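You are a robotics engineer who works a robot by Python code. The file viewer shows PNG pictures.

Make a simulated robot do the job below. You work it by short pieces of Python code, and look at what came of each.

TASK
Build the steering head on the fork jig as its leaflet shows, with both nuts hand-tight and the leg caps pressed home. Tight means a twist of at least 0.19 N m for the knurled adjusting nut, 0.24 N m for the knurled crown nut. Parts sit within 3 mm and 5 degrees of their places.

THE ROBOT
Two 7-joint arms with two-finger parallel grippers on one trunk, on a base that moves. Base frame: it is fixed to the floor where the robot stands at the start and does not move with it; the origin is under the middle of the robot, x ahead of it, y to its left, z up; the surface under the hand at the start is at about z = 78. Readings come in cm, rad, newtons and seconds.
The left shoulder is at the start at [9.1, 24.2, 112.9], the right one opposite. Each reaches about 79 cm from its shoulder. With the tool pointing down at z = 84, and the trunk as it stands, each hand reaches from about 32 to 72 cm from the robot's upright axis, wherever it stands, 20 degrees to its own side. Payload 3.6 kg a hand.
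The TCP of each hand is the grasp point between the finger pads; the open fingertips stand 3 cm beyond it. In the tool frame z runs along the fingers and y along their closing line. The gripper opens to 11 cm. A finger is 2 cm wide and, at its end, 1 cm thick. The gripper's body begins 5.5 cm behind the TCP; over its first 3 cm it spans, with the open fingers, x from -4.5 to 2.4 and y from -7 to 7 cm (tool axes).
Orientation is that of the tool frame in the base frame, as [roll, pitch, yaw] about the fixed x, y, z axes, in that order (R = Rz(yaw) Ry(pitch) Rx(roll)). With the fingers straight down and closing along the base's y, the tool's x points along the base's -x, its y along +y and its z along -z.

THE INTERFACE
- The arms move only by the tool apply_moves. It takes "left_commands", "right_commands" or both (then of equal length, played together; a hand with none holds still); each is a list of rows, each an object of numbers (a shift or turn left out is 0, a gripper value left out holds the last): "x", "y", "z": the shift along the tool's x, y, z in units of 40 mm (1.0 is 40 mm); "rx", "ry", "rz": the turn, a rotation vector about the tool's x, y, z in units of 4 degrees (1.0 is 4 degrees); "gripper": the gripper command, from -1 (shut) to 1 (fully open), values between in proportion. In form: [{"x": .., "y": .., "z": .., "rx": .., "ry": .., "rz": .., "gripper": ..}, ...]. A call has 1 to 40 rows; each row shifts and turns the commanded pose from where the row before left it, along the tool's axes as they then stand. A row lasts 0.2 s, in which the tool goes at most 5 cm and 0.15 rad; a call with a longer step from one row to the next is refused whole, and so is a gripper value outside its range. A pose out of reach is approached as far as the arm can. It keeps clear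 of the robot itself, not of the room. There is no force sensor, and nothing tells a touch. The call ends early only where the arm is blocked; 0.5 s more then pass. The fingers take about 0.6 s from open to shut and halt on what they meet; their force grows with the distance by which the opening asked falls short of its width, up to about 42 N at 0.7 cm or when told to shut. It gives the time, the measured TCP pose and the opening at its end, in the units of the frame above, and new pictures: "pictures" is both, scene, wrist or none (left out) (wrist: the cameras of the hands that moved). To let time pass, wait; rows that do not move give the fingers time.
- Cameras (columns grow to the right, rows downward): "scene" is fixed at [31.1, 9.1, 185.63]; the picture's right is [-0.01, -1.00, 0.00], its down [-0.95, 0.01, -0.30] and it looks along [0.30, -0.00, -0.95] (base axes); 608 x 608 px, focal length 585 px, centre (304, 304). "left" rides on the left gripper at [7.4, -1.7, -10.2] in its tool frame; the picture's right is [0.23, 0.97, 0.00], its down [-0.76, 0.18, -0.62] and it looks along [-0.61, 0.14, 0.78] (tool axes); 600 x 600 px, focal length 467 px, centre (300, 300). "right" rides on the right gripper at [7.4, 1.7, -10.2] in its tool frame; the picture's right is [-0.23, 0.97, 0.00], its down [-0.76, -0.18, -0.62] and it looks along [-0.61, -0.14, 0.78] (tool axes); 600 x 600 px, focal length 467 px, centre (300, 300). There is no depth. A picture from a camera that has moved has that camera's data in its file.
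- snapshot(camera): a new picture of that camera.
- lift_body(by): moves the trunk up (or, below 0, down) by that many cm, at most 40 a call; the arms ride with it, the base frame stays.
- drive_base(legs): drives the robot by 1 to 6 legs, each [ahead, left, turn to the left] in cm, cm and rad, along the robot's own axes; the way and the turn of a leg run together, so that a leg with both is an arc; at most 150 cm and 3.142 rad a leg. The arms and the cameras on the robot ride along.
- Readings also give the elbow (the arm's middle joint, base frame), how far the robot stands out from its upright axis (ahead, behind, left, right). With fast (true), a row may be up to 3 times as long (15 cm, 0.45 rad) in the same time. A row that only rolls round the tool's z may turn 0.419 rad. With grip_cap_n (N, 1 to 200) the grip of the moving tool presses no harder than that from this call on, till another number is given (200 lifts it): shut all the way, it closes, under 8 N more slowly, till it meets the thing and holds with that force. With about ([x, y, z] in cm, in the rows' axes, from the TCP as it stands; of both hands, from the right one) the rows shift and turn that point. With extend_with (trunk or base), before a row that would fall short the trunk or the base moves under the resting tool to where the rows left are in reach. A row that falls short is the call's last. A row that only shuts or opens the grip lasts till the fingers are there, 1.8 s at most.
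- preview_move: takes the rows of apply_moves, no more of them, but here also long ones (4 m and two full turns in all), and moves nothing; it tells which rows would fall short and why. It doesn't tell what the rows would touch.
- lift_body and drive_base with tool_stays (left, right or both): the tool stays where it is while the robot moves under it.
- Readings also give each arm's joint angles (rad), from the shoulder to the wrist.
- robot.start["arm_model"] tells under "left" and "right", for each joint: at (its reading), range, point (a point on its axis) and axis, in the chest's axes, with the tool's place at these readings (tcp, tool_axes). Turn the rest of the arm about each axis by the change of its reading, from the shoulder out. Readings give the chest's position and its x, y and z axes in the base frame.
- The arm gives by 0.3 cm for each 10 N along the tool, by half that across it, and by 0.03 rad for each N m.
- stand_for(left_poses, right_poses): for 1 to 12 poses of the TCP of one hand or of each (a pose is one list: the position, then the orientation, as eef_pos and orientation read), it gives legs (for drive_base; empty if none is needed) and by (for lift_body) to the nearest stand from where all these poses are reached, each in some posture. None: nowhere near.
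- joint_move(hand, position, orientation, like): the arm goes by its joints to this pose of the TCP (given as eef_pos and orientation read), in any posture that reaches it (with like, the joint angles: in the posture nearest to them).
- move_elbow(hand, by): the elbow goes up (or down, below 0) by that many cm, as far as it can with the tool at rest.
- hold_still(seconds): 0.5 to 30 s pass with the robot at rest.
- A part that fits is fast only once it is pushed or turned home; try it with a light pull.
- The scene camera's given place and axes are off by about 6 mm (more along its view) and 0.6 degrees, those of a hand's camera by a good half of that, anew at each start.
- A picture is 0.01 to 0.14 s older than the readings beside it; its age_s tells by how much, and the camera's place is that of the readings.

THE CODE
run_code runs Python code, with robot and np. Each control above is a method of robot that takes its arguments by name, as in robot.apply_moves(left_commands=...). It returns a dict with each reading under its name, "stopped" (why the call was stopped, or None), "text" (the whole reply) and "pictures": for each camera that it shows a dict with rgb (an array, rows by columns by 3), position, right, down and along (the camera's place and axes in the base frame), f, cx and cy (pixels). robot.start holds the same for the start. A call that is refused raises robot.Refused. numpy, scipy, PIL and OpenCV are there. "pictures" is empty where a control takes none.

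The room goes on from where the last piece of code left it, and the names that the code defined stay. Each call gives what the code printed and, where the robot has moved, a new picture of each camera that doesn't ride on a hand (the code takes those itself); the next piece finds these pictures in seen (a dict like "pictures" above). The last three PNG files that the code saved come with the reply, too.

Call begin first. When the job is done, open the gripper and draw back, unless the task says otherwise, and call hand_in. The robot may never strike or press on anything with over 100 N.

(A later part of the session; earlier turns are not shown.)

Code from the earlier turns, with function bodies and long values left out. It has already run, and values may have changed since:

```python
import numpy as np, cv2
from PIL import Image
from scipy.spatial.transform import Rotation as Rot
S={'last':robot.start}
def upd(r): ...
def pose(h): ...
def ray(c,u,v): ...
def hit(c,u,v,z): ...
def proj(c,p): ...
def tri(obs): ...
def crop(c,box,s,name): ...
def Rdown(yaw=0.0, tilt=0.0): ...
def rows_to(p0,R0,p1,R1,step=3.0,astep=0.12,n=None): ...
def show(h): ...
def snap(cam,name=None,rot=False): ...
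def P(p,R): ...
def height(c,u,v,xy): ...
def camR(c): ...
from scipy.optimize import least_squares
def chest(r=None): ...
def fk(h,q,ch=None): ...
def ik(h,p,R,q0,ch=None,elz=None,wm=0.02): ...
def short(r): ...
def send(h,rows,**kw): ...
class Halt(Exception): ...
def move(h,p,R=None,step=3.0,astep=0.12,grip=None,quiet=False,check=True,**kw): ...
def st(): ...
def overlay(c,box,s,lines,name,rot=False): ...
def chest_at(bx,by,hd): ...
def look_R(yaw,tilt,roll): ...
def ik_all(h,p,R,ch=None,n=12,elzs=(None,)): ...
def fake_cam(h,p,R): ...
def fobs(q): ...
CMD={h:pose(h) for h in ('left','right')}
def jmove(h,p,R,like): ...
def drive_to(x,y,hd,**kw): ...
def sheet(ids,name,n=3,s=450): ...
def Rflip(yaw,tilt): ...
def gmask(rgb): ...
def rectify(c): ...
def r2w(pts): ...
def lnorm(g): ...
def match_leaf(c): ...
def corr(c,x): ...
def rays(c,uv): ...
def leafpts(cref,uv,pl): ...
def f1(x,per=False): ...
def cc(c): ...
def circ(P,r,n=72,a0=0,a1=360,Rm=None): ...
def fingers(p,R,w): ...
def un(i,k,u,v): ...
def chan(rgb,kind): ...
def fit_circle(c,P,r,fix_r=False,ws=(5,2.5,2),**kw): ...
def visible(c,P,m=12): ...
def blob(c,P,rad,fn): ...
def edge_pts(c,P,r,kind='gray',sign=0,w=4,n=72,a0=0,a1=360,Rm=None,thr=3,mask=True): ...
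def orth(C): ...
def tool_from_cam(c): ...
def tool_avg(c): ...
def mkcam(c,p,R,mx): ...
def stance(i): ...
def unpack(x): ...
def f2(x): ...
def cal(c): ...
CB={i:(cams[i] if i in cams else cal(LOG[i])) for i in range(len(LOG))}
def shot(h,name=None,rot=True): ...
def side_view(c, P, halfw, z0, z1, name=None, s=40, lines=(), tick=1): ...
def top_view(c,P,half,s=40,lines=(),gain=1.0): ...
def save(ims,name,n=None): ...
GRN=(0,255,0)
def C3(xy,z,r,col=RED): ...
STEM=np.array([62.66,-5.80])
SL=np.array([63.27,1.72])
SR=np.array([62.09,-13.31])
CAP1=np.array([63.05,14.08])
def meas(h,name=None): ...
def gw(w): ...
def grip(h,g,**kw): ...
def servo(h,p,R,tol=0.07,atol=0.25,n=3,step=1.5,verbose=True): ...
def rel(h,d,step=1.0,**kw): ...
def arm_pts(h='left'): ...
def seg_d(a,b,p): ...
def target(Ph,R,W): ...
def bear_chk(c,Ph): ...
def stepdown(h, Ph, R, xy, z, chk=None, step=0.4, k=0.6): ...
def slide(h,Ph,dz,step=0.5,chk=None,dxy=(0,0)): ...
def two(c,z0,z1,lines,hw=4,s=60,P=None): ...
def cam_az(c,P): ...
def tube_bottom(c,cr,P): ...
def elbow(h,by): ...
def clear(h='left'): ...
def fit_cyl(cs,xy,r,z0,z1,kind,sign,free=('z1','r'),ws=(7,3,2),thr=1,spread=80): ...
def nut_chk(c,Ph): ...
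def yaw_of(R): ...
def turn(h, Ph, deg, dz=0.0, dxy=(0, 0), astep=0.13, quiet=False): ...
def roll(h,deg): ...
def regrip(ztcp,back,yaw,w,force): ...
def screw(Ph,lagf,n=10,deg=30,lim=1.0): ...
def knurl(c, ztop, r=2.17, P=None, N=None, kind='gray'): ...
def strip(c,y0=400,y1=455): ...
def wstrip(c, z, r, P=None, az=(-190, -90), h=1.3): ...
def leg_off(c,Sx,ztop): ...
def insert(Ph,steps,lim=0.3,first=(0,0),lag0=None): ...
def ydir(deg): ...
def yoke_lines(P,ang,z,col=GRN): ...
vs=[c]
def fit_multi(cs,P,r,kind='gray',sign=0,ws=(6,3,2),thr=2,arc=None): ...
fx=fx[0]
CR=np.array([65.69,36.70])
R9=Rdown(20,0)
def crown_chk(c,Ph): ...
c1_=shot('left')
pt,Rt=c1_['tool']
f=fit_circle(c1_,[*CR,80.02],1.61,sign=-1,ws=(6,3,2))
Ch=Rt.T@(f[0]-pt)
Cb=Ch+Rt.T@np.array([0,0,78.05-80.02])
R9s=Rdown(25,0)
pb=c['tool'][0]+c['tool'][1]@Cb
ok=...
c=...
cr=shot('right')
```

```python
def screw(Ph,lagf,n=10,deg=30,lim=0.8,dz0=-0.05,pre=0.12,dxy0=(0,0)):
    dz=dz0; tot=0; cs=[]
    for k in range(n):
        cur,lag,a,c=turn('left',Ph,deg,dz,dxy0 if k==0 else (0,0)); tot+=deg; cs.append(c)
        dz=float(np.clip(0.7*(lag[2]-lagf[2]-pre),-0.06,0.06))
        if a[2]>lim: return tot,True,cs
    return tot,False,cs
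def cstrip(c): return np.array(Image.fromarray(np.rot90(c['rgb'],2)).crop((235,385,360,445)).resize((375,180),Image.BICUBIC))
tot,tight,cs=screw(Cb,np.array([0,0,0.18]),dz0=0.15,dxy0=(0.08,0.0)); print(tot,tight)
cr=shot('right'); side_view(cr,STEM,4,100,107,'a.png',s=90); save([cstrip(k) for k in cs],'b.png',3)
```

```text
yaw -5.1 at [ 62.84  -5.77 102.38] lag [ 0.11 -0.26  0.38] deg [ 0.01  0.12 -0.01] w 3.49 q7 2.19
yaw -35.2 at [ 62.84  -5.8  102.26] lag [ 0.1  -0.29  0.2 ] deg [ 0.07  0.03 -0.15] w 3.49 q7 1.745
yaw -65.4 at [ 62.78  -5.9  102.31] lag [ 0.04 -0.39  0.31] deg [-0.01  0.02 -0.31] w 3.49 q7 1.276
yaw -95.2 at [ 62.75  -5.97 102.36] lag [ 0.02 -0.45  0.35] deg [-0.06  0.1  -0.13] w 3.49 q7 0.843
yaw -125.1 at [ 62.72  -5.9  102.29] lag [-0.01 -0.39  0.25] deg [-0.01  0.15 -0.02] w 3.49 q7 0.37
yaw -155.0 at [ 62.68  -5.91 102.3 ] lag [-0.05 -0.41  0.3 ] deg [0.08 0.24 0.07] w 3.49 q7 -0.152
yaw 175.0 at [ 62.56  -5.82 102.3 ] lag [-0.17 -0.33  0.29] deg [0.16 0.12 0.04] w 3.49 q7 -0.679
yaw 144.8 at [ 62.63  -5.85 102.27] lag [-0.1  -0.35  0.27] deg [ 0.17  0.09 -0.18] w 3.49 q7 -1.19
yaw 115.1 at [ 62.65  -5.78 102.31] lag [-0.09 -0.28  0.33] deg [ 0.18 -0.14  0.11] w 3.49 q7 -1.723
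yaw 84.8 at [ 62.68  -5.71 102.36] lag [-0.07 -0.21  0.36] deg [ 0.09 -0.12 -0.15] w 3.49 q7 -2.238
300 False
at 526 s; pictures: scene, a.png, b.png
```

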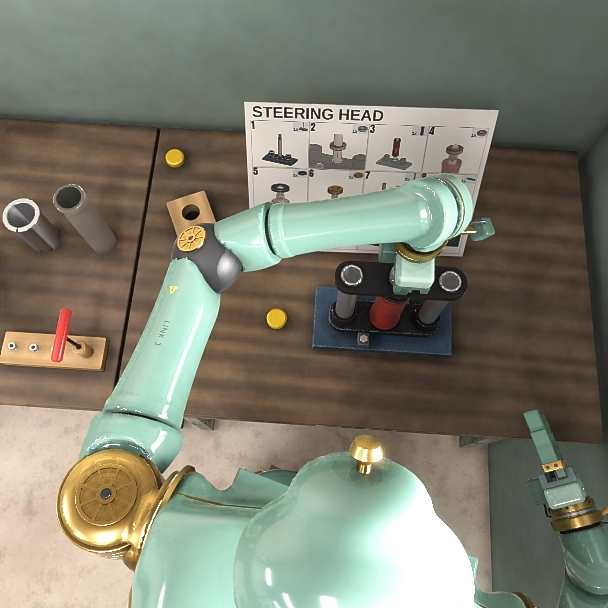

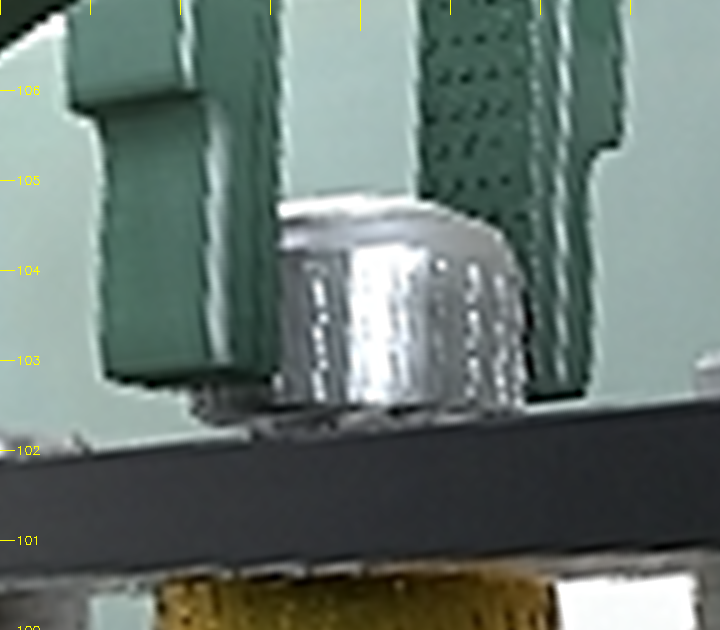

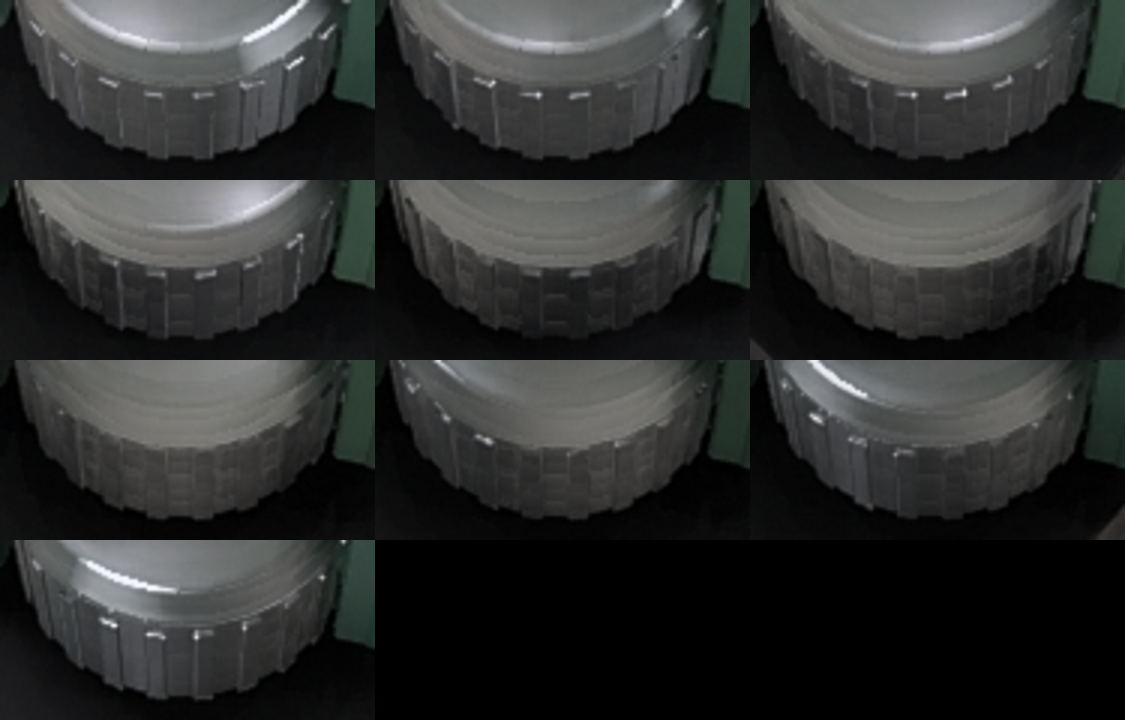

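```python
ims=[]
for zt in (105.6,105.5):
    Ph,lagf=regrip(zt,tot,25,5.2,30)
    tot,tight,cs=screw(Ph,lagf,n=11,deg=26,lim=0.65); print(tot,tight)
    cr=shot('right'); ims.append(side_view(cr,STEM,4,100,107,s=80))
    if tight: break
save(ims,'a.png'); save([cstrip(k) for k in cs],'b.png',3)
```

```text
width 5.2 None
servo 3 at [ 62.67  -5.8  105.62] err [ 0.01 -0.    0.02] deg [-0.11  0.34  0.14]
width 3.54 None
free lag [ 0.05 -0.17  0.2 ] [-0.28  0.17  0.06] after close [-0.1  -0.19  0.22] Ph [-0.14  0.    2.  ]
yaw -1.0 at [ 62.74  -5.88 103.62] lag [-0.01 -0.31  0.25] deg [ 0.07  0.12 -0.13] w 3.53 q7 1.977
yaw -27.1 at [ 62.76  -5.81 103.52] lag [ 0.01 -0.24  0.21] deg [ 0.09  0.16 -0.19] w 3.53 q7 1.595
yaw -53.1 at [ 62.65  -5.77 103.53] lag [-0.1  -0.2   0.27] deg [-0.05  0.01 -0.18] w 3.53 q7 1.206
yaw -79.1 at [ 62.74  -5.82 103.52] lag [-0.01 -0.23  0.29] deg [-0.45  0.05 -0.15] w 3.53 q7 0.808
yaw -105.0 at [ 62.68  -5.8  103.5 ] lag [-0.06 -0.21  0.3 ] deg [-0.49  0.31 -0.04] w 3.53 q7 0.405
yaw -131.0 at [ 62.71  -5.85 103.46] lag [-0.03 -0.27  0.27] deg [-0.22  0.24 -0.03] w 3.53 q7 0.007
yaw -157.1 at [ 62.77  -5.89 103.46] lag [ 0.03 -0.32  0.31] deg [-0.08  0.36 -0.15] w 3.53 q7 -0.382
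yaw 176.8 at [ 62.64  -5.84 103.48] lag [-0.11 -0.28  0.33] deg [ 0.01  0.22 -0.26] w 3.53 q7 -0.778
yaw 150.8 at [ 62.67  -5.89 103.46] lag [-0.07 -0.32  0.31] deg [-0.04  0.22 -0.29] w 3.53 q7 -1.159
yaw 124.9 at [ 62.67  -5.91 103.38] lag [-0.07 -0.34  0.24] deg [ 0.12  0.18 -0.14] w 3.53 q7 -1.567
yaw 98.9 at [ 62.65  -5.85 103.39] lag [-0.09 -0.28  0.3 ] deg [-0.04  0.15 -0.19] w 3.53 q7 -2.025
286 False
width 5.26 None
servo 2 at [ 62.6   -5.72 105.5 ] err [-0.06  0.08  0.  ] deg [-0.14  0.2  -0.04]
width 3.48 None
free lag [-0.07 -0.15  0.28] [-0.03 -0.02 -0.13] after close [ 0.03 -0.24  0.35] Ph [0.02 0.   2.  ]
yaw -0.8 at [ 62.7   -5.79 103.59] lag [ 0.06 -0.2   0.42] deg [-0.03  0.03  0.08] w 3.5 q7 1.972
yaw -26.8 at [ 62.72  -5.79 103.63] lag [ 0.07 -0.2   0.44] deg [-0.03 -0.03  0.14] w 3.5 q7 1.59
yaw -53.0 at [ 62.7   -5.8  103.62] lag [ 0.05 -0.21  0.41] deg [-0.06 -0.09 -0.07] w 3.5 q7 1.201
yaw -78.9 at [ 62.72  -5.78 103.55] lag [ 0.07 -0.19  0.34] deg [-0.05  0.03 -0.  ] w 3.5 q7 0.808
yaw -105.0 at [ 62.73  -5.75 103.6 ] lag [ 0.08 -0.16  0.43] deg [-0.06  0.   -0.05] w 3.5 q7 0.414
yaw -130.8 at [ 62.7   -5.8  103.55] lag [ 0.06 -0.22  0.36] deg [0.06 0.09 0.12] w 3.5 q7 0.017
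yaw -156.9 at [ 62.75  -5.85 103.52] lag [ 0.11 -0.26  0.35] deg [ 0.08  0.14 -0.03] w 3.5 q7 -0.377
yaw 177.1 at [ 62.72  -5.88 103.54] lag [ 0.08 -0.29  0.41] deg [ 0.07  0.05 -0.01] w 3.5 q7 -0.759
yaw 151.2 at [ 62.72  -5.87 103.46] lag [ 0.07 -0.29  0.32] deg [0.1  0.06 0.1 ] w 3.5 q7 -1.148
yaw 125.1 at [ 62.81  -5.82 103.5 ] lag [ 0.16 -0.24  0.42] deg [ 0.09 -0.11  0.02] w 3.5 q7 -1.55
yaw 99.0 at [ 62.77  -5.86 103.53] lag [ 0.12 -0.27  0.43] deg [ 0.04 -0.08 -0.08] w 3.5 q7 -2.005
286 False
at 565 s; pictures: scene, a.png, b.png
```

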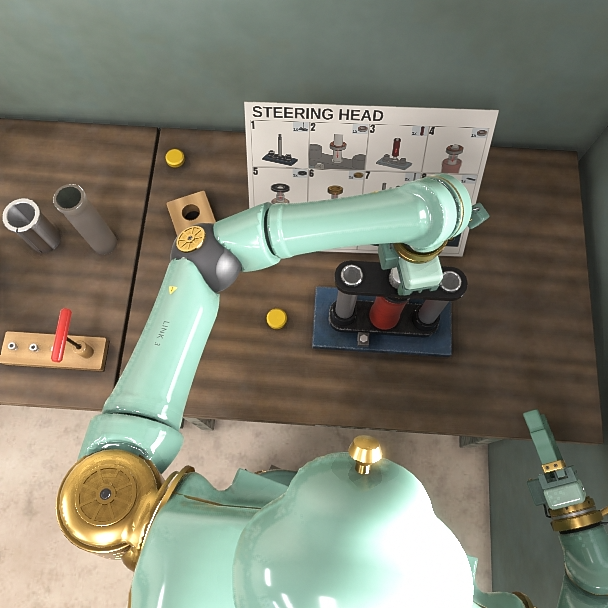

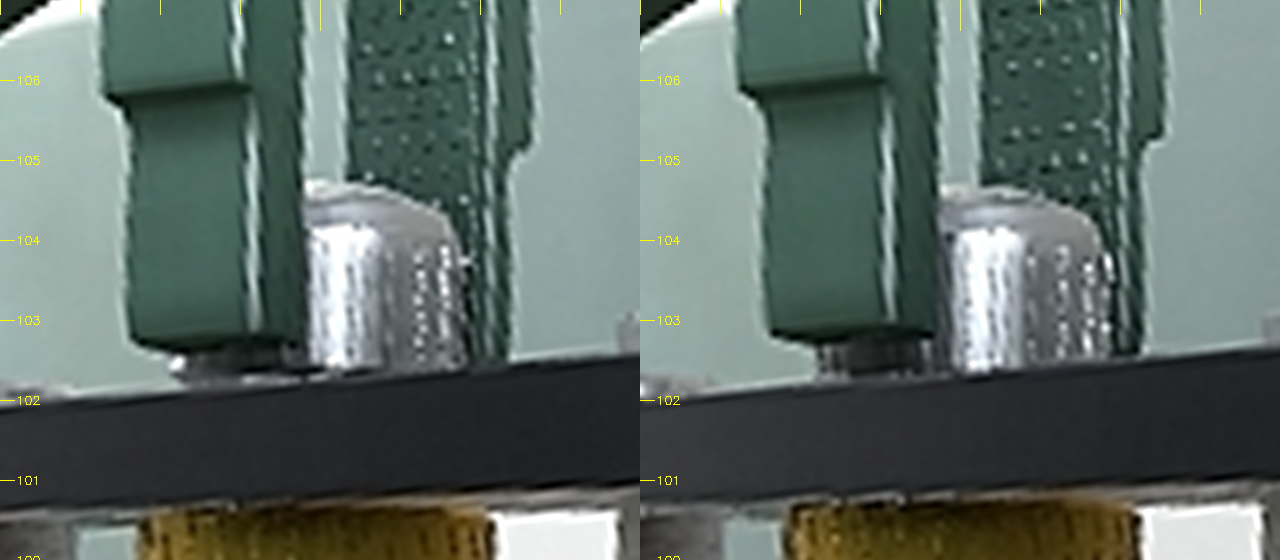

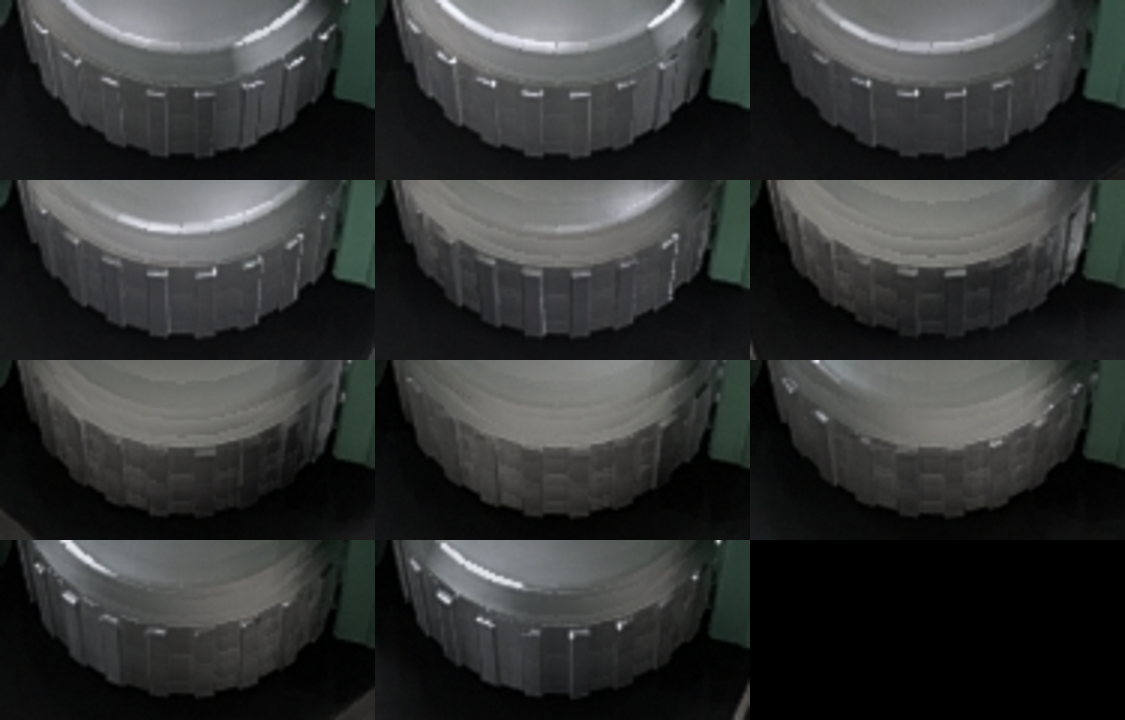

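```python
Ph,lagf=regrip(105.45,tot,25,5.2,30)
tot,tight,cs=screw(Ph,lagf,n=24,deg=12,lim=0.6,pre=0.08); print(tot,tight)
cr=shot('right'); side_view(cr,STEM,4,100,107,'a.png',s=80); save([cstrip(k) for k in cs[-9:]],'b.png',3)
```

```text
width 5.22 None
servo 1 at [ 62.72  -5.81 105.46] err [ 0.06 -0.01  0.01] deg [-0.17 -0.2  -0.02]
width 3.54 None
free lag [ 0.08 -0.09  0.2 ] [ 0.07 -0.15 -0.1 ] after close [ 0.02 -0.12  0.34] Ph [-0.02  0.    2.  ]
yaw 13.0 at [ 62.68  -5.84 103.63] lag [ 0.01 -0.11  0.42] deg [-0.12 -0.06 -0.06] w 3.54 q7 2.152
yaw 1.2 at [ 62.68  -5.75 103.6 ] lag [ 0.02 -0.02  0.32] deg [-0.15 -0.04  0.15] w 3.54 q7 1.979
yaw -10.9 at [ 62.71  -5.82 103.61] lag [ 0.05 -0.09  0.3 ] deg [-0.25 -0.1   0.03] w 3.54 q7 1.805
yaw -22.9 at [ 62.7   -5.83 103.55] lag [ 0.04 -0.1   0.22] deg [-0.22 -0.07  0.05] w 3.54 q7 1.628
yaw -34.9 at [ 62.7   -5.85 103.56] lag [ 0.04 -0.12  0.27] deg [-0.25 -0.02 -0.03] w 3.54 q7 1.447
yaw -47.0 at [ 62.65  -5.82 103.61] lag [-0.   -0.08  0.32] deg [-0.25  0.05 -0.09] w 3.54 q7 1.267
yaw -58.8 at [ 62.7   -5.83 103.56] lag [ 0.04 -0.09  0.25] deg [-0.17  0.13  0.07] w 3.54 q7 1.087
yaw -70.9 at [ 62.71  -5.86 103.55] lag [ 0.05 -0.14  0.26] deg [-0.09  0.14 -0.  ] w 3.54 q7 0.906
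yaw -83.1 at [ 62.76  -5.84 103.51] lag [ 0.11 -0.12  0.22] deg [-0.01  0.19 -0.16] w 3.54 q7 0.721
yaw -94.8 at [ 62.71  -5.73 103.51] lag [ 0.05 -0.01  0.27] deg [ 0.14 -0.01  0.12] w 3.54 q7 0.545
yaw -107.0 at [ 62.78  -5.84 103.5 ] lag [ 0.13 -0.11  0.26] deg [-0.1   0.05 -0.07] w 3.54 q7 0.358
yaw -119.1 at [ 62.71  -5.9  103.51] lag [ 0.05 -0.17  0.28] deg [-0.07  0.01 -0.23] w 3.54 q7 0.175
yaw -130.7 at [ 62.71  -5.85 103.51] lag [ 0.06 -0.12  0.28] deg [-0.07  0.09  0.26] w 3.54 q7 -0.005
yaw -142.8 at [ 62.69  -5.87 103.46] lag [ 0.03 -0.14  0.23] deg [-0.03  0.19  0.11] w 3.54 q7 -0.187
yaw -154.7 at [ 62.74  -5.86 103.46] lag [ 0.08 -0.13  0.27] deg [ 0.   -0.03  0.2 ] w 3.54 q7 -0.368
yaw -166.7 at [ 62.68  -5.83 103.53] lag [ 0.02 -0.11  0.34] deg [-0.02 -0.02  0.25] w 3.54 q7 -0.552
yaw -178.4 at [ 62.67  -5.86 103.51] lag [ 0.02 -0.14  0.28] deg [0.11 0.15 0.48] w 3.54 q7 -0.731
yaw 169.4 at [ 62.71  -5.89 103.54] lag [ 0.04 -0.17  0.3 ] deg [-0.   -0.05  0.29] w 3.54 q7 -0.916
yaw 157.6 at [ 62.67  -5.81 103.5 ] lag [ 0.01 -0.08  0.24] deg [-0.07 -0.01  0.47] w 3.56 q7 -1.094
yaw 145.4 at [ 62.81  -5.91 103.54] lag [ 0.16 -0.17  0.31] deg [-0.34  0.13  0.28] w 3.56 q7 -1.265
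yaw 133.7 at [ 62.84  -5.93 103.46] lag [ 0.18 -0.2   0.21] deg [-0.19  0.02  0.63] w 3.51 q7 -1.436
252 True
at 586 s; pictures: scene, a.png, b.png
```

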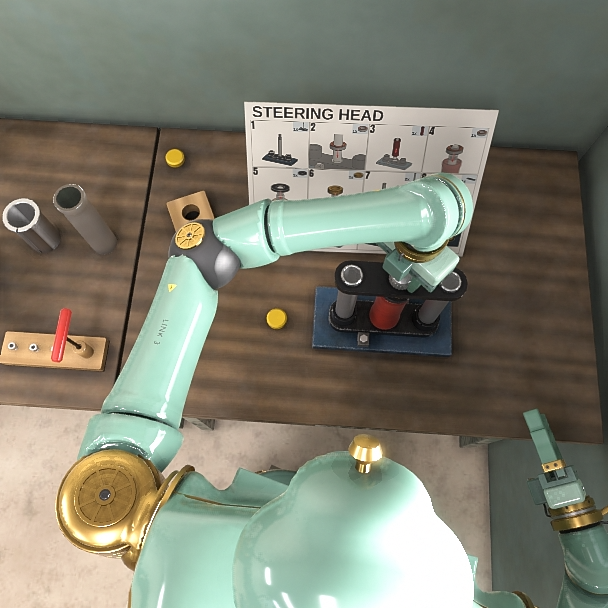

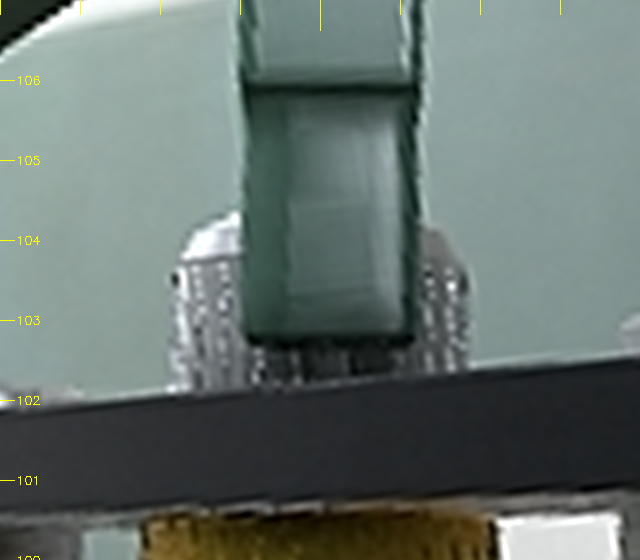

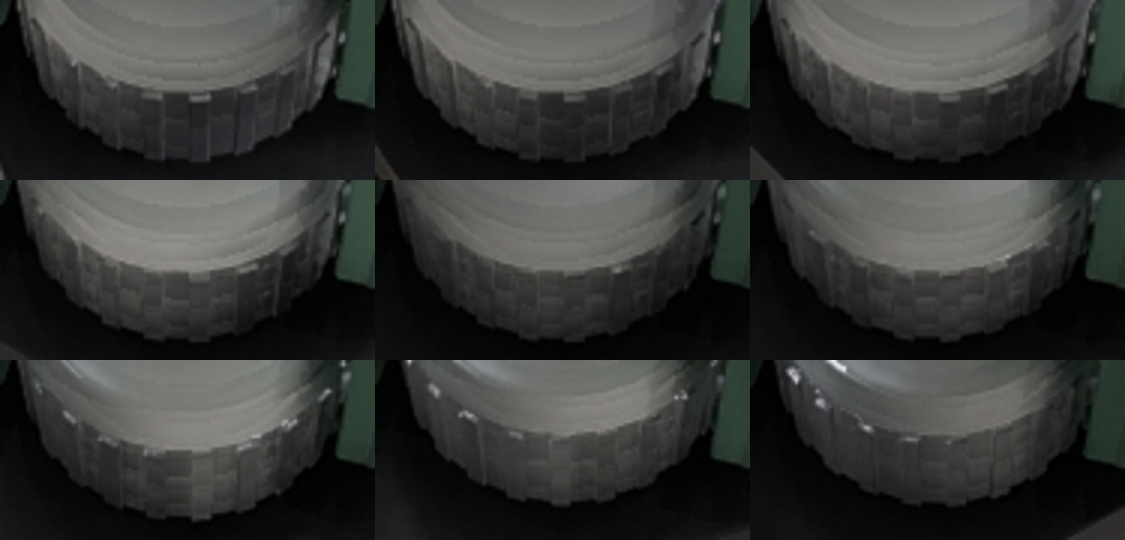

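```python
grip('left',-1,grip_cap_n=200)
c=shot('left'); cs=[c]; crs=[shot('right')]; t2=0
for k in range(11):
    cur,lag,a,c=turn('left',Ph,4,0); cs.append(c); t2+=4; crs.append(shot('right'))
    if a[2]>1.3: break
save([cstrip(k) for k in cs],'b.png',3)
save([wstrip(k,103.6,1.8,az=(-215,-60),h=1.2)[::2,::2] for k in crs],'a.png',1)
```

```text
width 3.52 None
yaw 130.0 at [ 62.85  -5.95 103.46] lag [ 0.19 -0.22  0.21] deg [-0.3   0.03  0.88] w 3.52 q7 -1.491
yaw 125.8 at [ 62.81  -6.02 103.46] lag [ 0.16 -0.29  0.2 ] deg [-0.35  0.03  0.7 ] w 3.52 q7 -1.555
yaw 121.7 at [ 62.8   -5.98 103.47] lag [ 0.14 -0.25  0.21] deg [-0.27  0.07  0.63] w 3.52 q7 -1.613
yaw 117.8 at [ 62.81  -5.95 103.51] lag [ 0.16 -0.21  0.25] deg [-0.43  0.01  0.75] w 3.52 q7 -1.67
yaw 114.0 at [ 62.76  -5.96 103.44] lag [ 0.1  -0.21  0.19] deg [-0.5   0.    0.94] w 3.52 q7 -1.749
yaw 109.8 at [ 62.78  -6.01 103.46] lag [ 0.13 -0.28  0.21] deg [-0.21  0.13  0.69] w 3.52 q7 -1.827
yaw 106.2 at [ 62.73  -5.94 103.46] lag [ 0.07 -0.21  0.2 ] deg [-0.35  0.03  1.12] w 3.52 q7 -1.881
yaw 102.1 at [ 62.76  -5.92 103.46] lag [ 0.11 -0.19  0.2 ] deg [-0.4   0.24  1.05] w 3.52 q7 -1.962
yaw 98.2 at [ 62.76  -5.94 103.46] lag [ 0.11 -0.2   0.21] deg [-0.42  0.03  1.08] w 3.52 q7 -2.019
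yaw 94.3 at [ 62.64  -5.93 103.43] lag [-0.01 -0.2   0.17] deg [-0.18  0.17  1.23] w 3.52 q7 -2.084
yaw 90.2 at [ 62.64  -5.97 103.47] lag [-0.02 -0.23  0.21] deg [-0.37  0.05  1.14] w 3.52 q7 -2.175
at 593 s; pictures: scene, b.png, a.png
```

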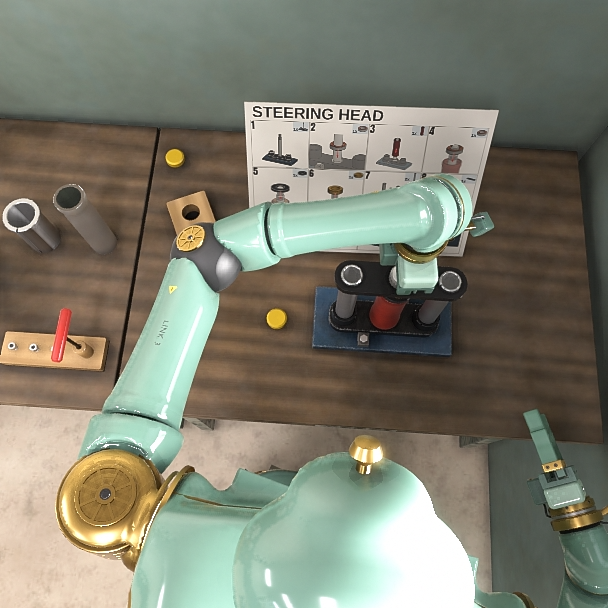

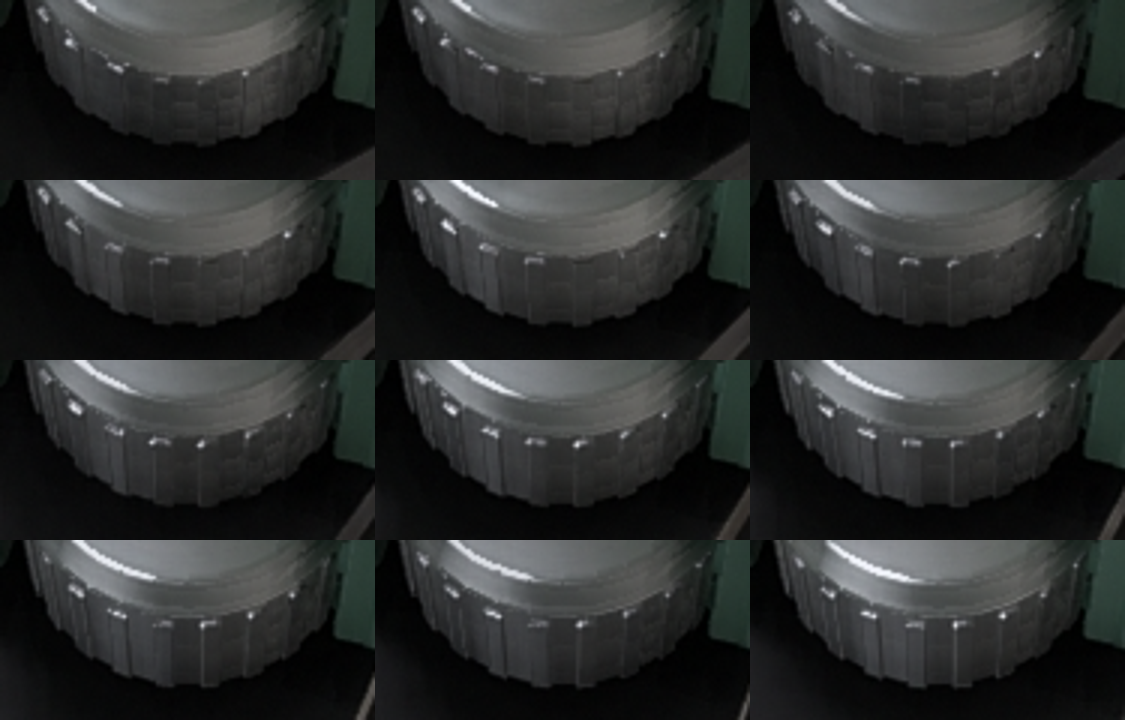

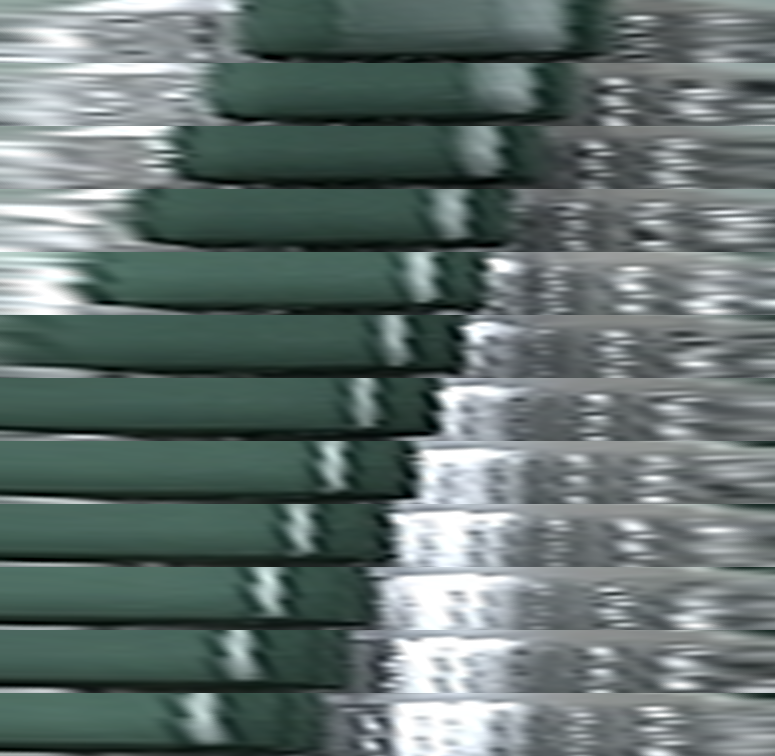

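```python
cs=[]
for k in range(6):
    cur,lag,a,c=turn('left',Ph,4,0); cs.append(c)
    if a[2]>1.4: break
save([cstrip(k) for k in cs],'b.png',3)
grip('left',gw(5.6)); pm,Rm,c=meas('left'); print('free',np.degrees(Rot.from_matrix(Rm@CMD['left'][1].T).as_rotvec()))
rel('left',[0,0,6],step=1.5)
roll('left',-240); print(yaw_of(CMD['left'][1]))
cr=shot('right'); side_view(cr,STEM,9,96,107,'a.png',s=70)
```

```text
yaw 86.0 at [ 62.63  -6.03 103.44] lag [-0.02 -0.29  0.18] deg [-0.35  0.19  0.91] w 3.52 q7 -2.238
yaw 82.3 at [ 62.64  -5.98 103.45] lag [-0.02 -0.25  0.2 ] deg [-0.36  0.07  1.23] w 3.52 q7 -2.306
yaw 78.4 at [ 62.64  -6.04 103.41] lag [-0.02 -0.3   0.16] deg [-0.33  0.09  1.27] w 3.49 q7 -2.365
yaw 74.5 at [ 62.63  -6.01 103.42] lag [-0.03 -0.28  0.17] deg [-0.23  0.1   1.42] w 3.5 q7 -2.419
width 5.61 None
free [-0.36  0.12 -0.07]
-46.91607812025605
at 600 s; pictures: scene, b.png, a.png
```

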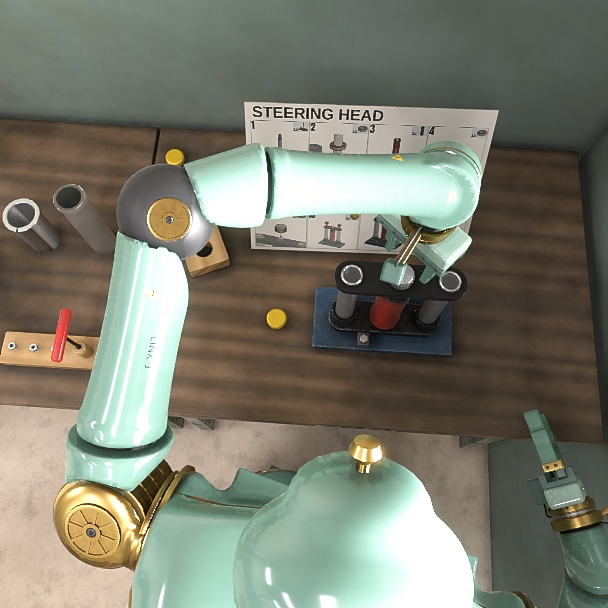

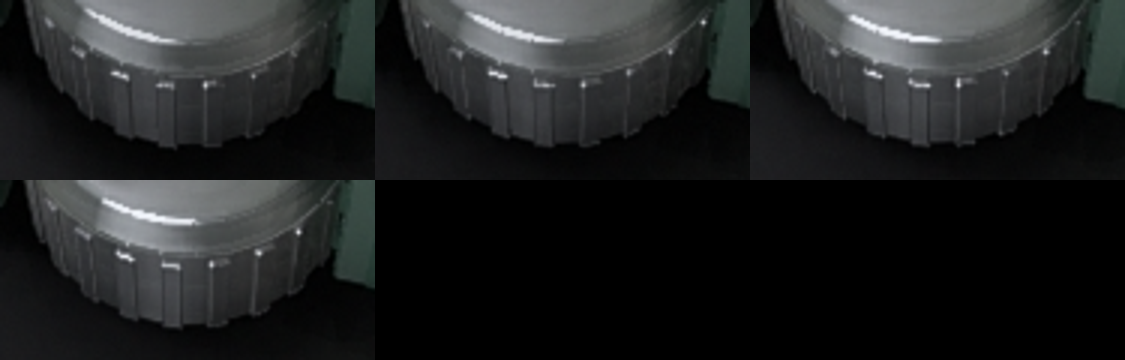

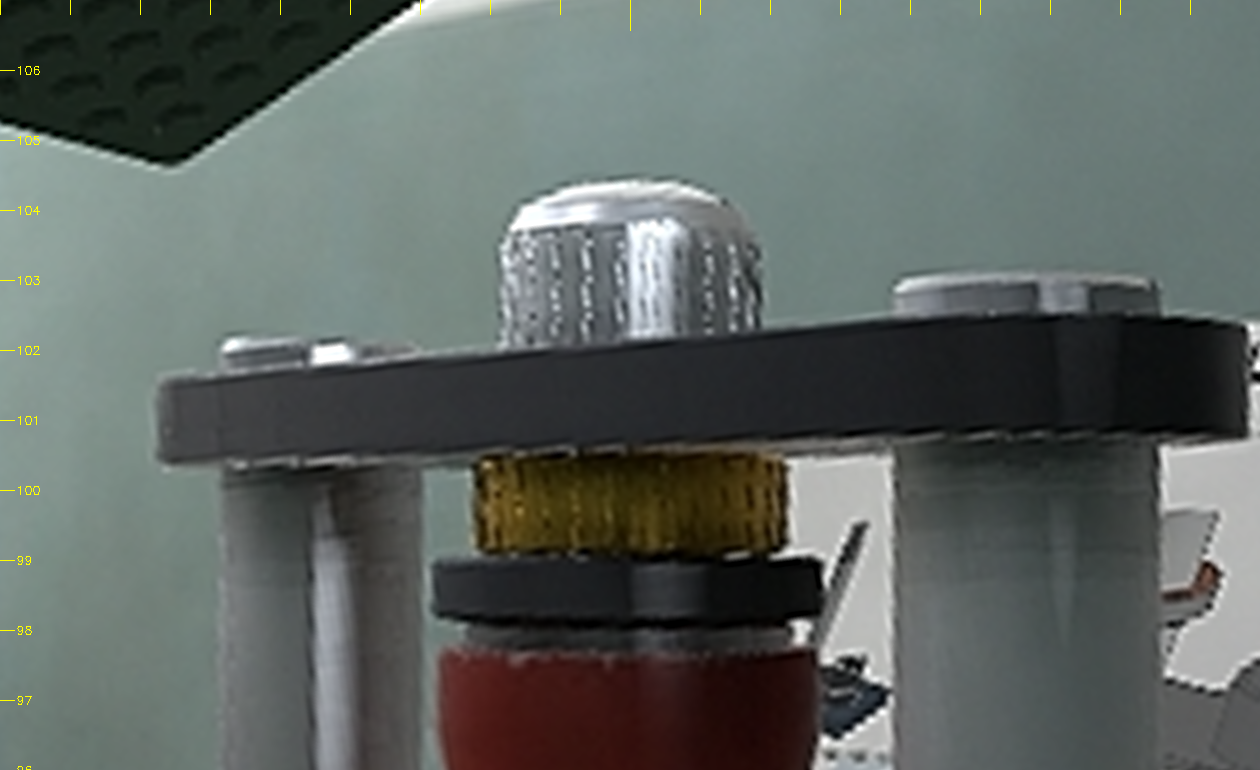

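```python
R10=Rdown(-45,0); mouths={'L':[], 'R':[]}
for nm,Sx in (('R',SR),('L',SL)):
    for yw in (-45,-135):
        move('left',[*Sx,109.5],Rdown(yw,0),quiet=True); mouths[nm].append(shot('left'))
    print(nm,fit_multi(mouths[nm],[*Sx,102.62],1.335,sign=1,ws=(8,3,2)))
move('left',[*CAP1,108],R10,quiet=True,grip=gw(5.8))
move('left',[CAP1[0]-0.15,CAP1[1]+0.2,92],R10,step=2,quiet=True); clear(); ca=shot('left')
move('left',[CAP1[0]-0.15,CAP1[1]+0.2,86],R10,step=2,quiet=True); clear(); c=shot('left')
print(fit_cyl([c,ca,CB[31],CB[19],CB[12],CB[11]],CAP1,1.9,79.25,80.25,'yellow',-1,free=('r','z1')))
print(fit_cyl([c],CAP1,1.9,79.25,80.25,'yellow',-1,free=()))
save([np.rot90(c['rgb'],2),top_view(c,[*CAP1,80.25],3,100,[C3(CAP1,80.25,1.9),C3(CAP1,79.25,1.9)])],'a.png')
```

```text
R (array([ 62.  , -13.29, 102.39,   1.39]), 0.02975603785665104)
L (array([ 63.3 ,   1.78, 102.61,   1.34]), 0.01221868109715607)
elbow [ 59.57  41.18 121.31] wrist [ 62.86  14.27 111.15] {'legL': 15.2, 'legR': 28.9, 'stem': 21.7, 'hex': 31.7, 'pipe': 33.0}
elbow [ 59.97  39.94 117.78] wrist [ 63.11  14.1  105.11] {'legL': 12.6, 'legR': 27.5, 'stem': 20.0, 'hex': 29.1, 'pipe': 30.4}
(array([63.24, 14.22,  1.9 , 80.07]), 0.020961015035377395, 471)
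(array([63.19, 14.2 ,  1.87, 80.25]), 0.0039003229986941394, 82)
at 618 s; pictures: scene, a.png
```

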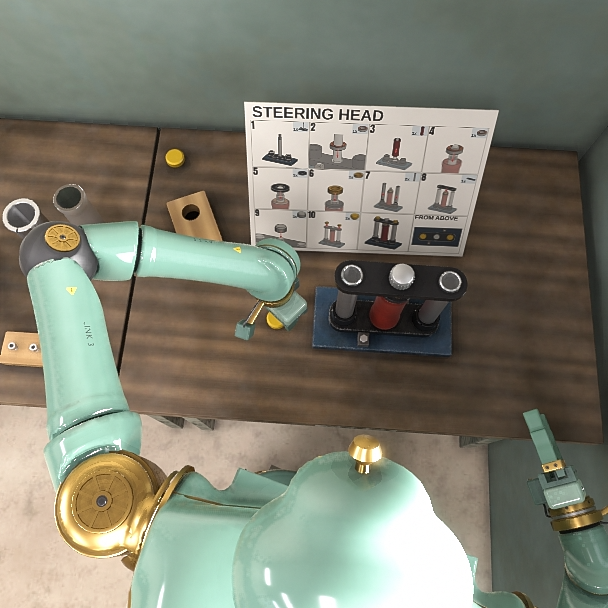

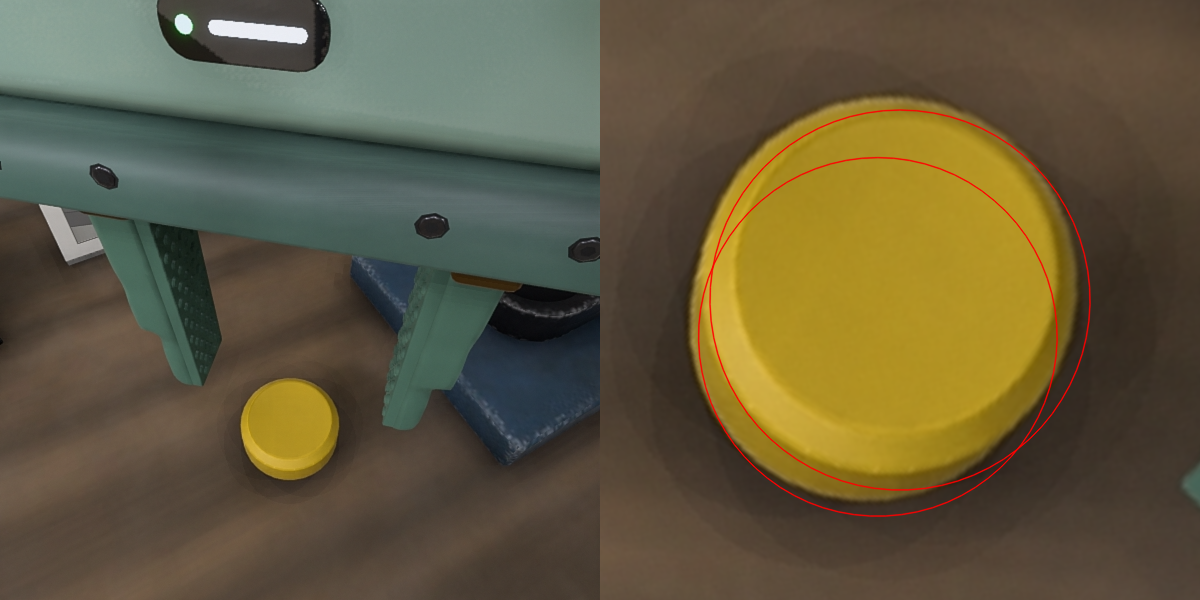

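```python
CAP1=np.array([63.21,14.2])
def cap_fit(c,P):  # P: centre of the head's upper edge (z of chamfer's start)
    return fit_cyl([c],P[:2],1.89,P[2]-0.85,P[2],'yellow',-1,free=(),spread=65)
def cap_chk(c,Ph):
    p,R=c['tool']; pb=p+R@Ph; f=cap_fit(c,pb); return pb,(f[0][:2]-pb[:2],round(f[1],3))
def pick_cap(xy,R):
    for z in (83.6,82.7,82.3): e,c=stepdown('left',np.zeros(3),R,xy,z,step=0.6,k=0.7)
    print(cap_fit(c,np.array([*xy,80.1])))
    grip('left',-1,grip_cap_n=200)
    c1_=shot('left'); pt,Rt=c1_['tool']; f=cap_fit(c1_,np.array([*xy,80.1])); Kh=Rt.T@(np.array([*f[0][:2],80.1])-pt); Kb=Rt.T@(np.array([*f[0][:2],78.05])-pt); print(f,pt,Kh,Kb)
    rel('left',[0,0,4],step=1); c=shot('left'); print(cap_chk(c,Kh))
    save([np.rot90(c1_['rgb'],2),np.rot90(c['rgb'],2)],'l.png'); return Kh,Kb
Kh,Kb=pick_cap(CAP1,R10)
MR=np.array([62.05,-13.3]); ML=np.array([63.28,1.74])
move('left',[63,14.5,112],R10,step=2.5,quiet=True)
move('left',target(Kb,R10,[MR[0]-0.1,MR[1],107]),R10,step=2.5,quiet=True)
move('left',target(Kb,R10,[MR[0]-0.1,MR[1],104.3]),R10,step=1,quiet=True)
c=servo('left',target(Kb,R10,[*MR,103.6]),R10,n=2,tol=0.08); print(cap_chk(c,Kh))
pb=c['tool'][0]+c['tool'][1]@Kb; az=cam_az(c,MR); print(pb,fit_circle(c,[*MR,102.6],1.335,fix_r=True,sign=1,a0=az-70,a1=az+70,ws=(5,3,2)))
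cr=shot('right'); L=[C3(MR,102.6,1.335),C3(pb,pb[2],1.3,GRN)]
save([side_view(cr,MR,3.5,100,107.5,s=85,lines=L),top_view(c,[*MR,102.6],3.5,90,L)],'a.png')
```

```text
z 83.60 err [-0.06  0.07 -0.02] lag [ 0.22 -0.21  0.1 ] deg [-0.17 -0.13 -0.01] w 5.78 
z 82.70 err [-0.01 -0.06  0.05] lag [ 0.22 -0.28  0.14] deg [-0.28 -0.1  -0.04] w 5.78 
z 82.30 err [-0.06 -0.01 -0.05] lag [ 0.16 -0.28  0.1 ] deg [0.02 0.19 0.07] w 5.78 
(array([63.16, 14.19,  1.89, 80.1 ]), 0.005473532451202634, 82)
width 3.61 None
(array([63.25, 14.2 ,  1.89, 80.1 ]), 0.005542704933048204, 74) [63.26 14.24 82.2 ] [-0.03 -0.04  2.1 ] [-0.04 -0.04  4.15]
(array([63.04, 14.32, 84.3 ]), (array([0., 0.]), 0.007))
servo 2 at [ 62.05 -13.16 107.81] err [-0.    0.09  0.06] deg [0.24 0.02 0.05]
(array([ 62.04, -13.2 , 105.71]), (array([0.01, 0.01]), 0.009))
[ 62.05 -13.19 103.66] (array([ 61.97, -13.18, 102.6 ]), 1.335, 52, 0.32024036577760506)
at 631 s; pictures: scene, l.png, a.png
```

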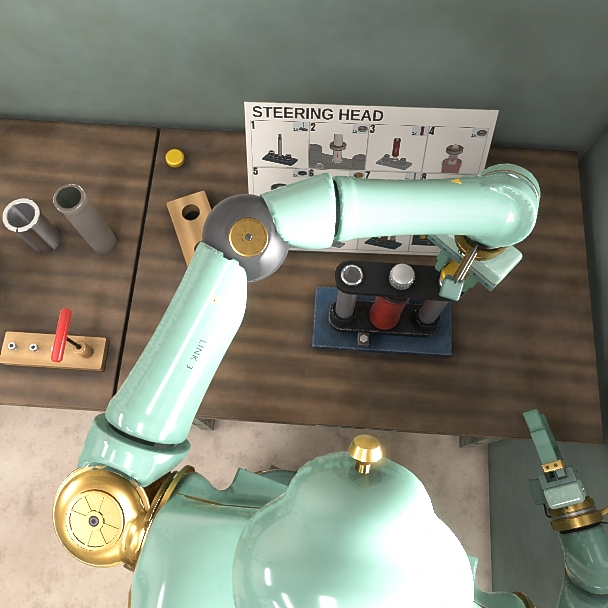

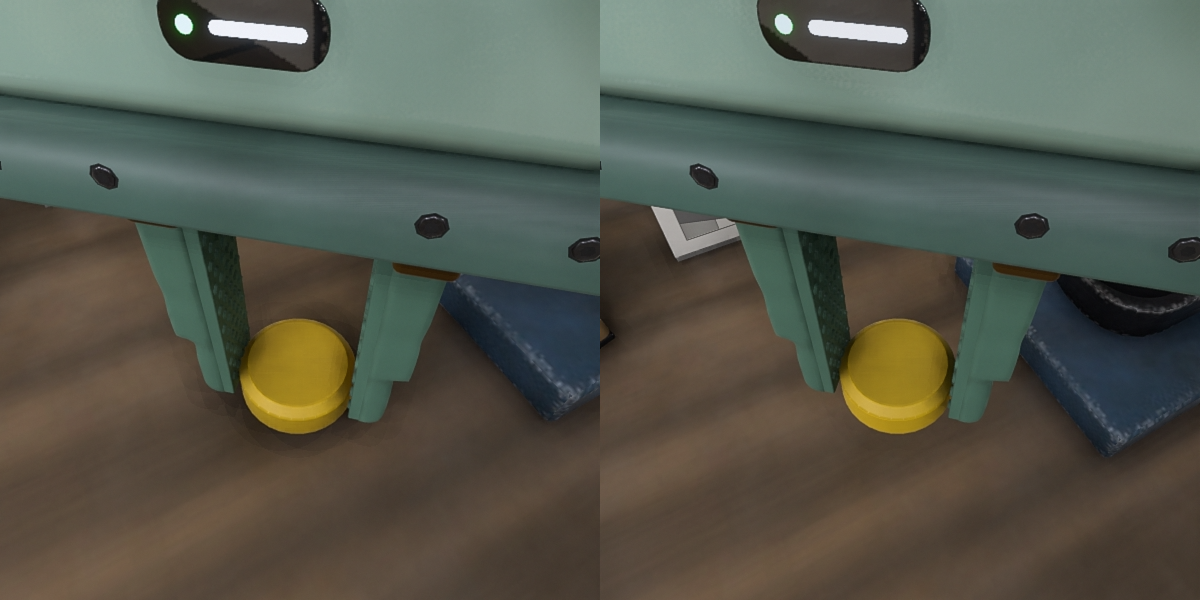

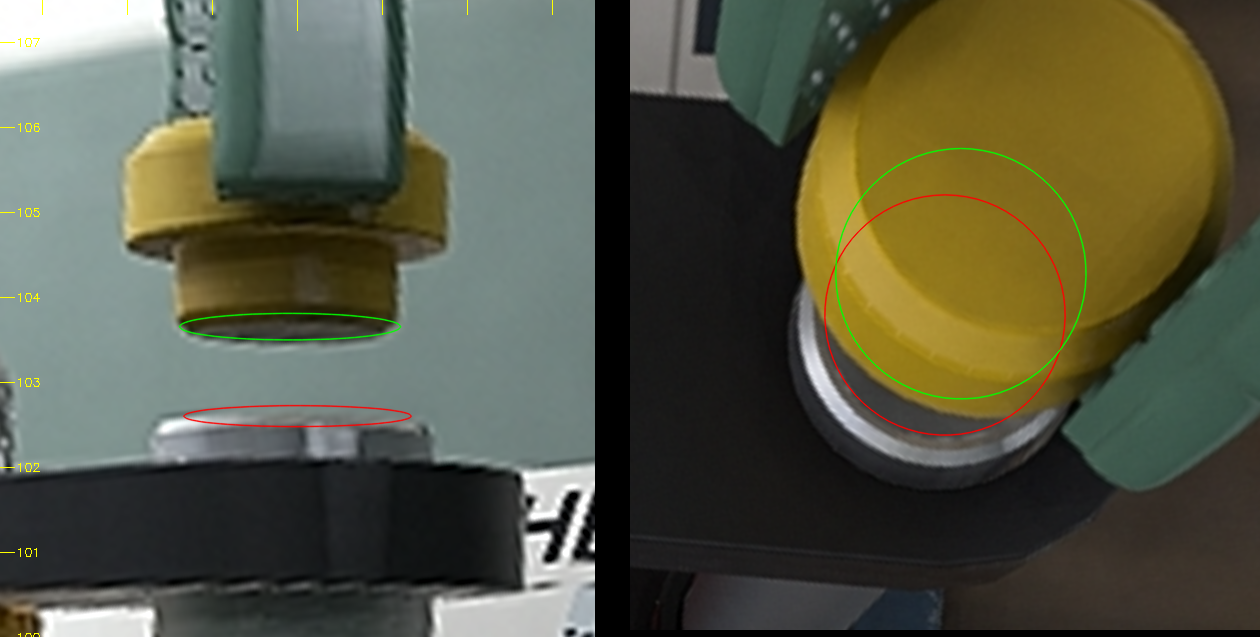

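```python
MR=np.array([62.02,-13.25]); ok=True
for z in (103.2,102.9,102.7):
    e,c=stepdown('left',Kb,R10,MR,z,step=0.15,k=0.6,chk=cap_chk)
def insert(Ph,steps,lim=0.3,first=(0,0),lag0=None,chk=None):
    for k,dz in enumerate(steps):
        if k==0 and lag0 is None: pm,Rm,c=meas('left'); lag0=pm-CMD['left'][0]
        cur,lag,c=slide('left',Ph,dz,step=min(0.25,abs(dz)/2),dxy=first if k==0 else (0,0),chk=chk)
        if lag[2]-lag0[2]>lim: break
    return cur,lag,c
cur,lag,c=insert(Kb,[-0.15]*3+[-0.2]*9,lim=0.6,chk=cap_chk)
cr=shot('right'); save([side_view(cr,MR,3.5,100,107,s=85),np.rot90(c['rgb'],2)],'a.png')
```

```text
z 103.20 err [-0.18  0.11 -0.07] lag [-0.14 -0.08  0.29] deg [0.35 0.02 0.04] w 3.6 (array([0.09, 0.01]), 0.021)
z 102.90 err [ 0.07  0.   -0.01] lag [-0.02 -0.1   0.27] deg [-0.14 -0.41  0.13] w 3.6 (array([ 0.07, -0.13]), 0.016)
z 102.70 err [ 0.04  0.06 -0.05] lag [ 0.01 -0.03  0.23] deg [-0.11  0.1  -0.45] w 3.6 (array([ 0.08, -0.03]), 0.023)
at [ 62.08 -13.13 102.52] lag [0.03 0.03 0.24] deg [-0.36  0.08 -0.24] w 3.6 (array([ 0.16, -0.16]), 0.019)
at [ 62.05 -13.15 102.39] lag [0.   0.01 0.27] deg [-0.31  0.11 -0.22] w 3.6 (array([ 0.14, -0.15]), 0.025)
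at [ 62.04 -13.14 102.45] lag [-0.    0.03  0.48] deg [-0.5   0.1  -0.22] w 3.6 (array([ 0.16, -0.09]), 0.026)
at [ 62.06 -13.17 102.42] lag [ 0.02 -0.01  0.65] deg [-0.51  0.08 -0.2 ] w 3.6 (array([ 0.15, -0.07]), 0.019)
at [ 62.04 -13.13 102.39] lag [-0.02  0.04  0.81] deg [-0.58 -0.06 -0.11] w 3.6 (array([ 0.14, -0.04]), 0.012)
at [ 61.97 -13.21 101.62] lag [-0.07 -0.04  0.24] deg [-0.51  0.19 -0.19] w 3.6 (array([ 0.31, -0.12]), 0.021)
at [ 61.87 -13.27 101.56] lag [-0.18 -0.11  0.39] deg [-0.35  0.06 -0.24] w 3.6 (array([0.21, 0.  ]), 0.026)
at [ 61.87 -13.26 101.57] lag [-0.19 -0.11  0.59] deg [-0.39 -0.01 -0.23] w 3.6 (array([ 0.27, -0.  ]), 0.019)
at [ 61.96 -13.18 101.62] lag [-0.1  -0.02  0.84] deg [-0.39 -0.14 -0.2 ] w 3.6 (array([ 0.23, -0.05]), 0.025)
at 640 s; pictures: scene, a.png
```

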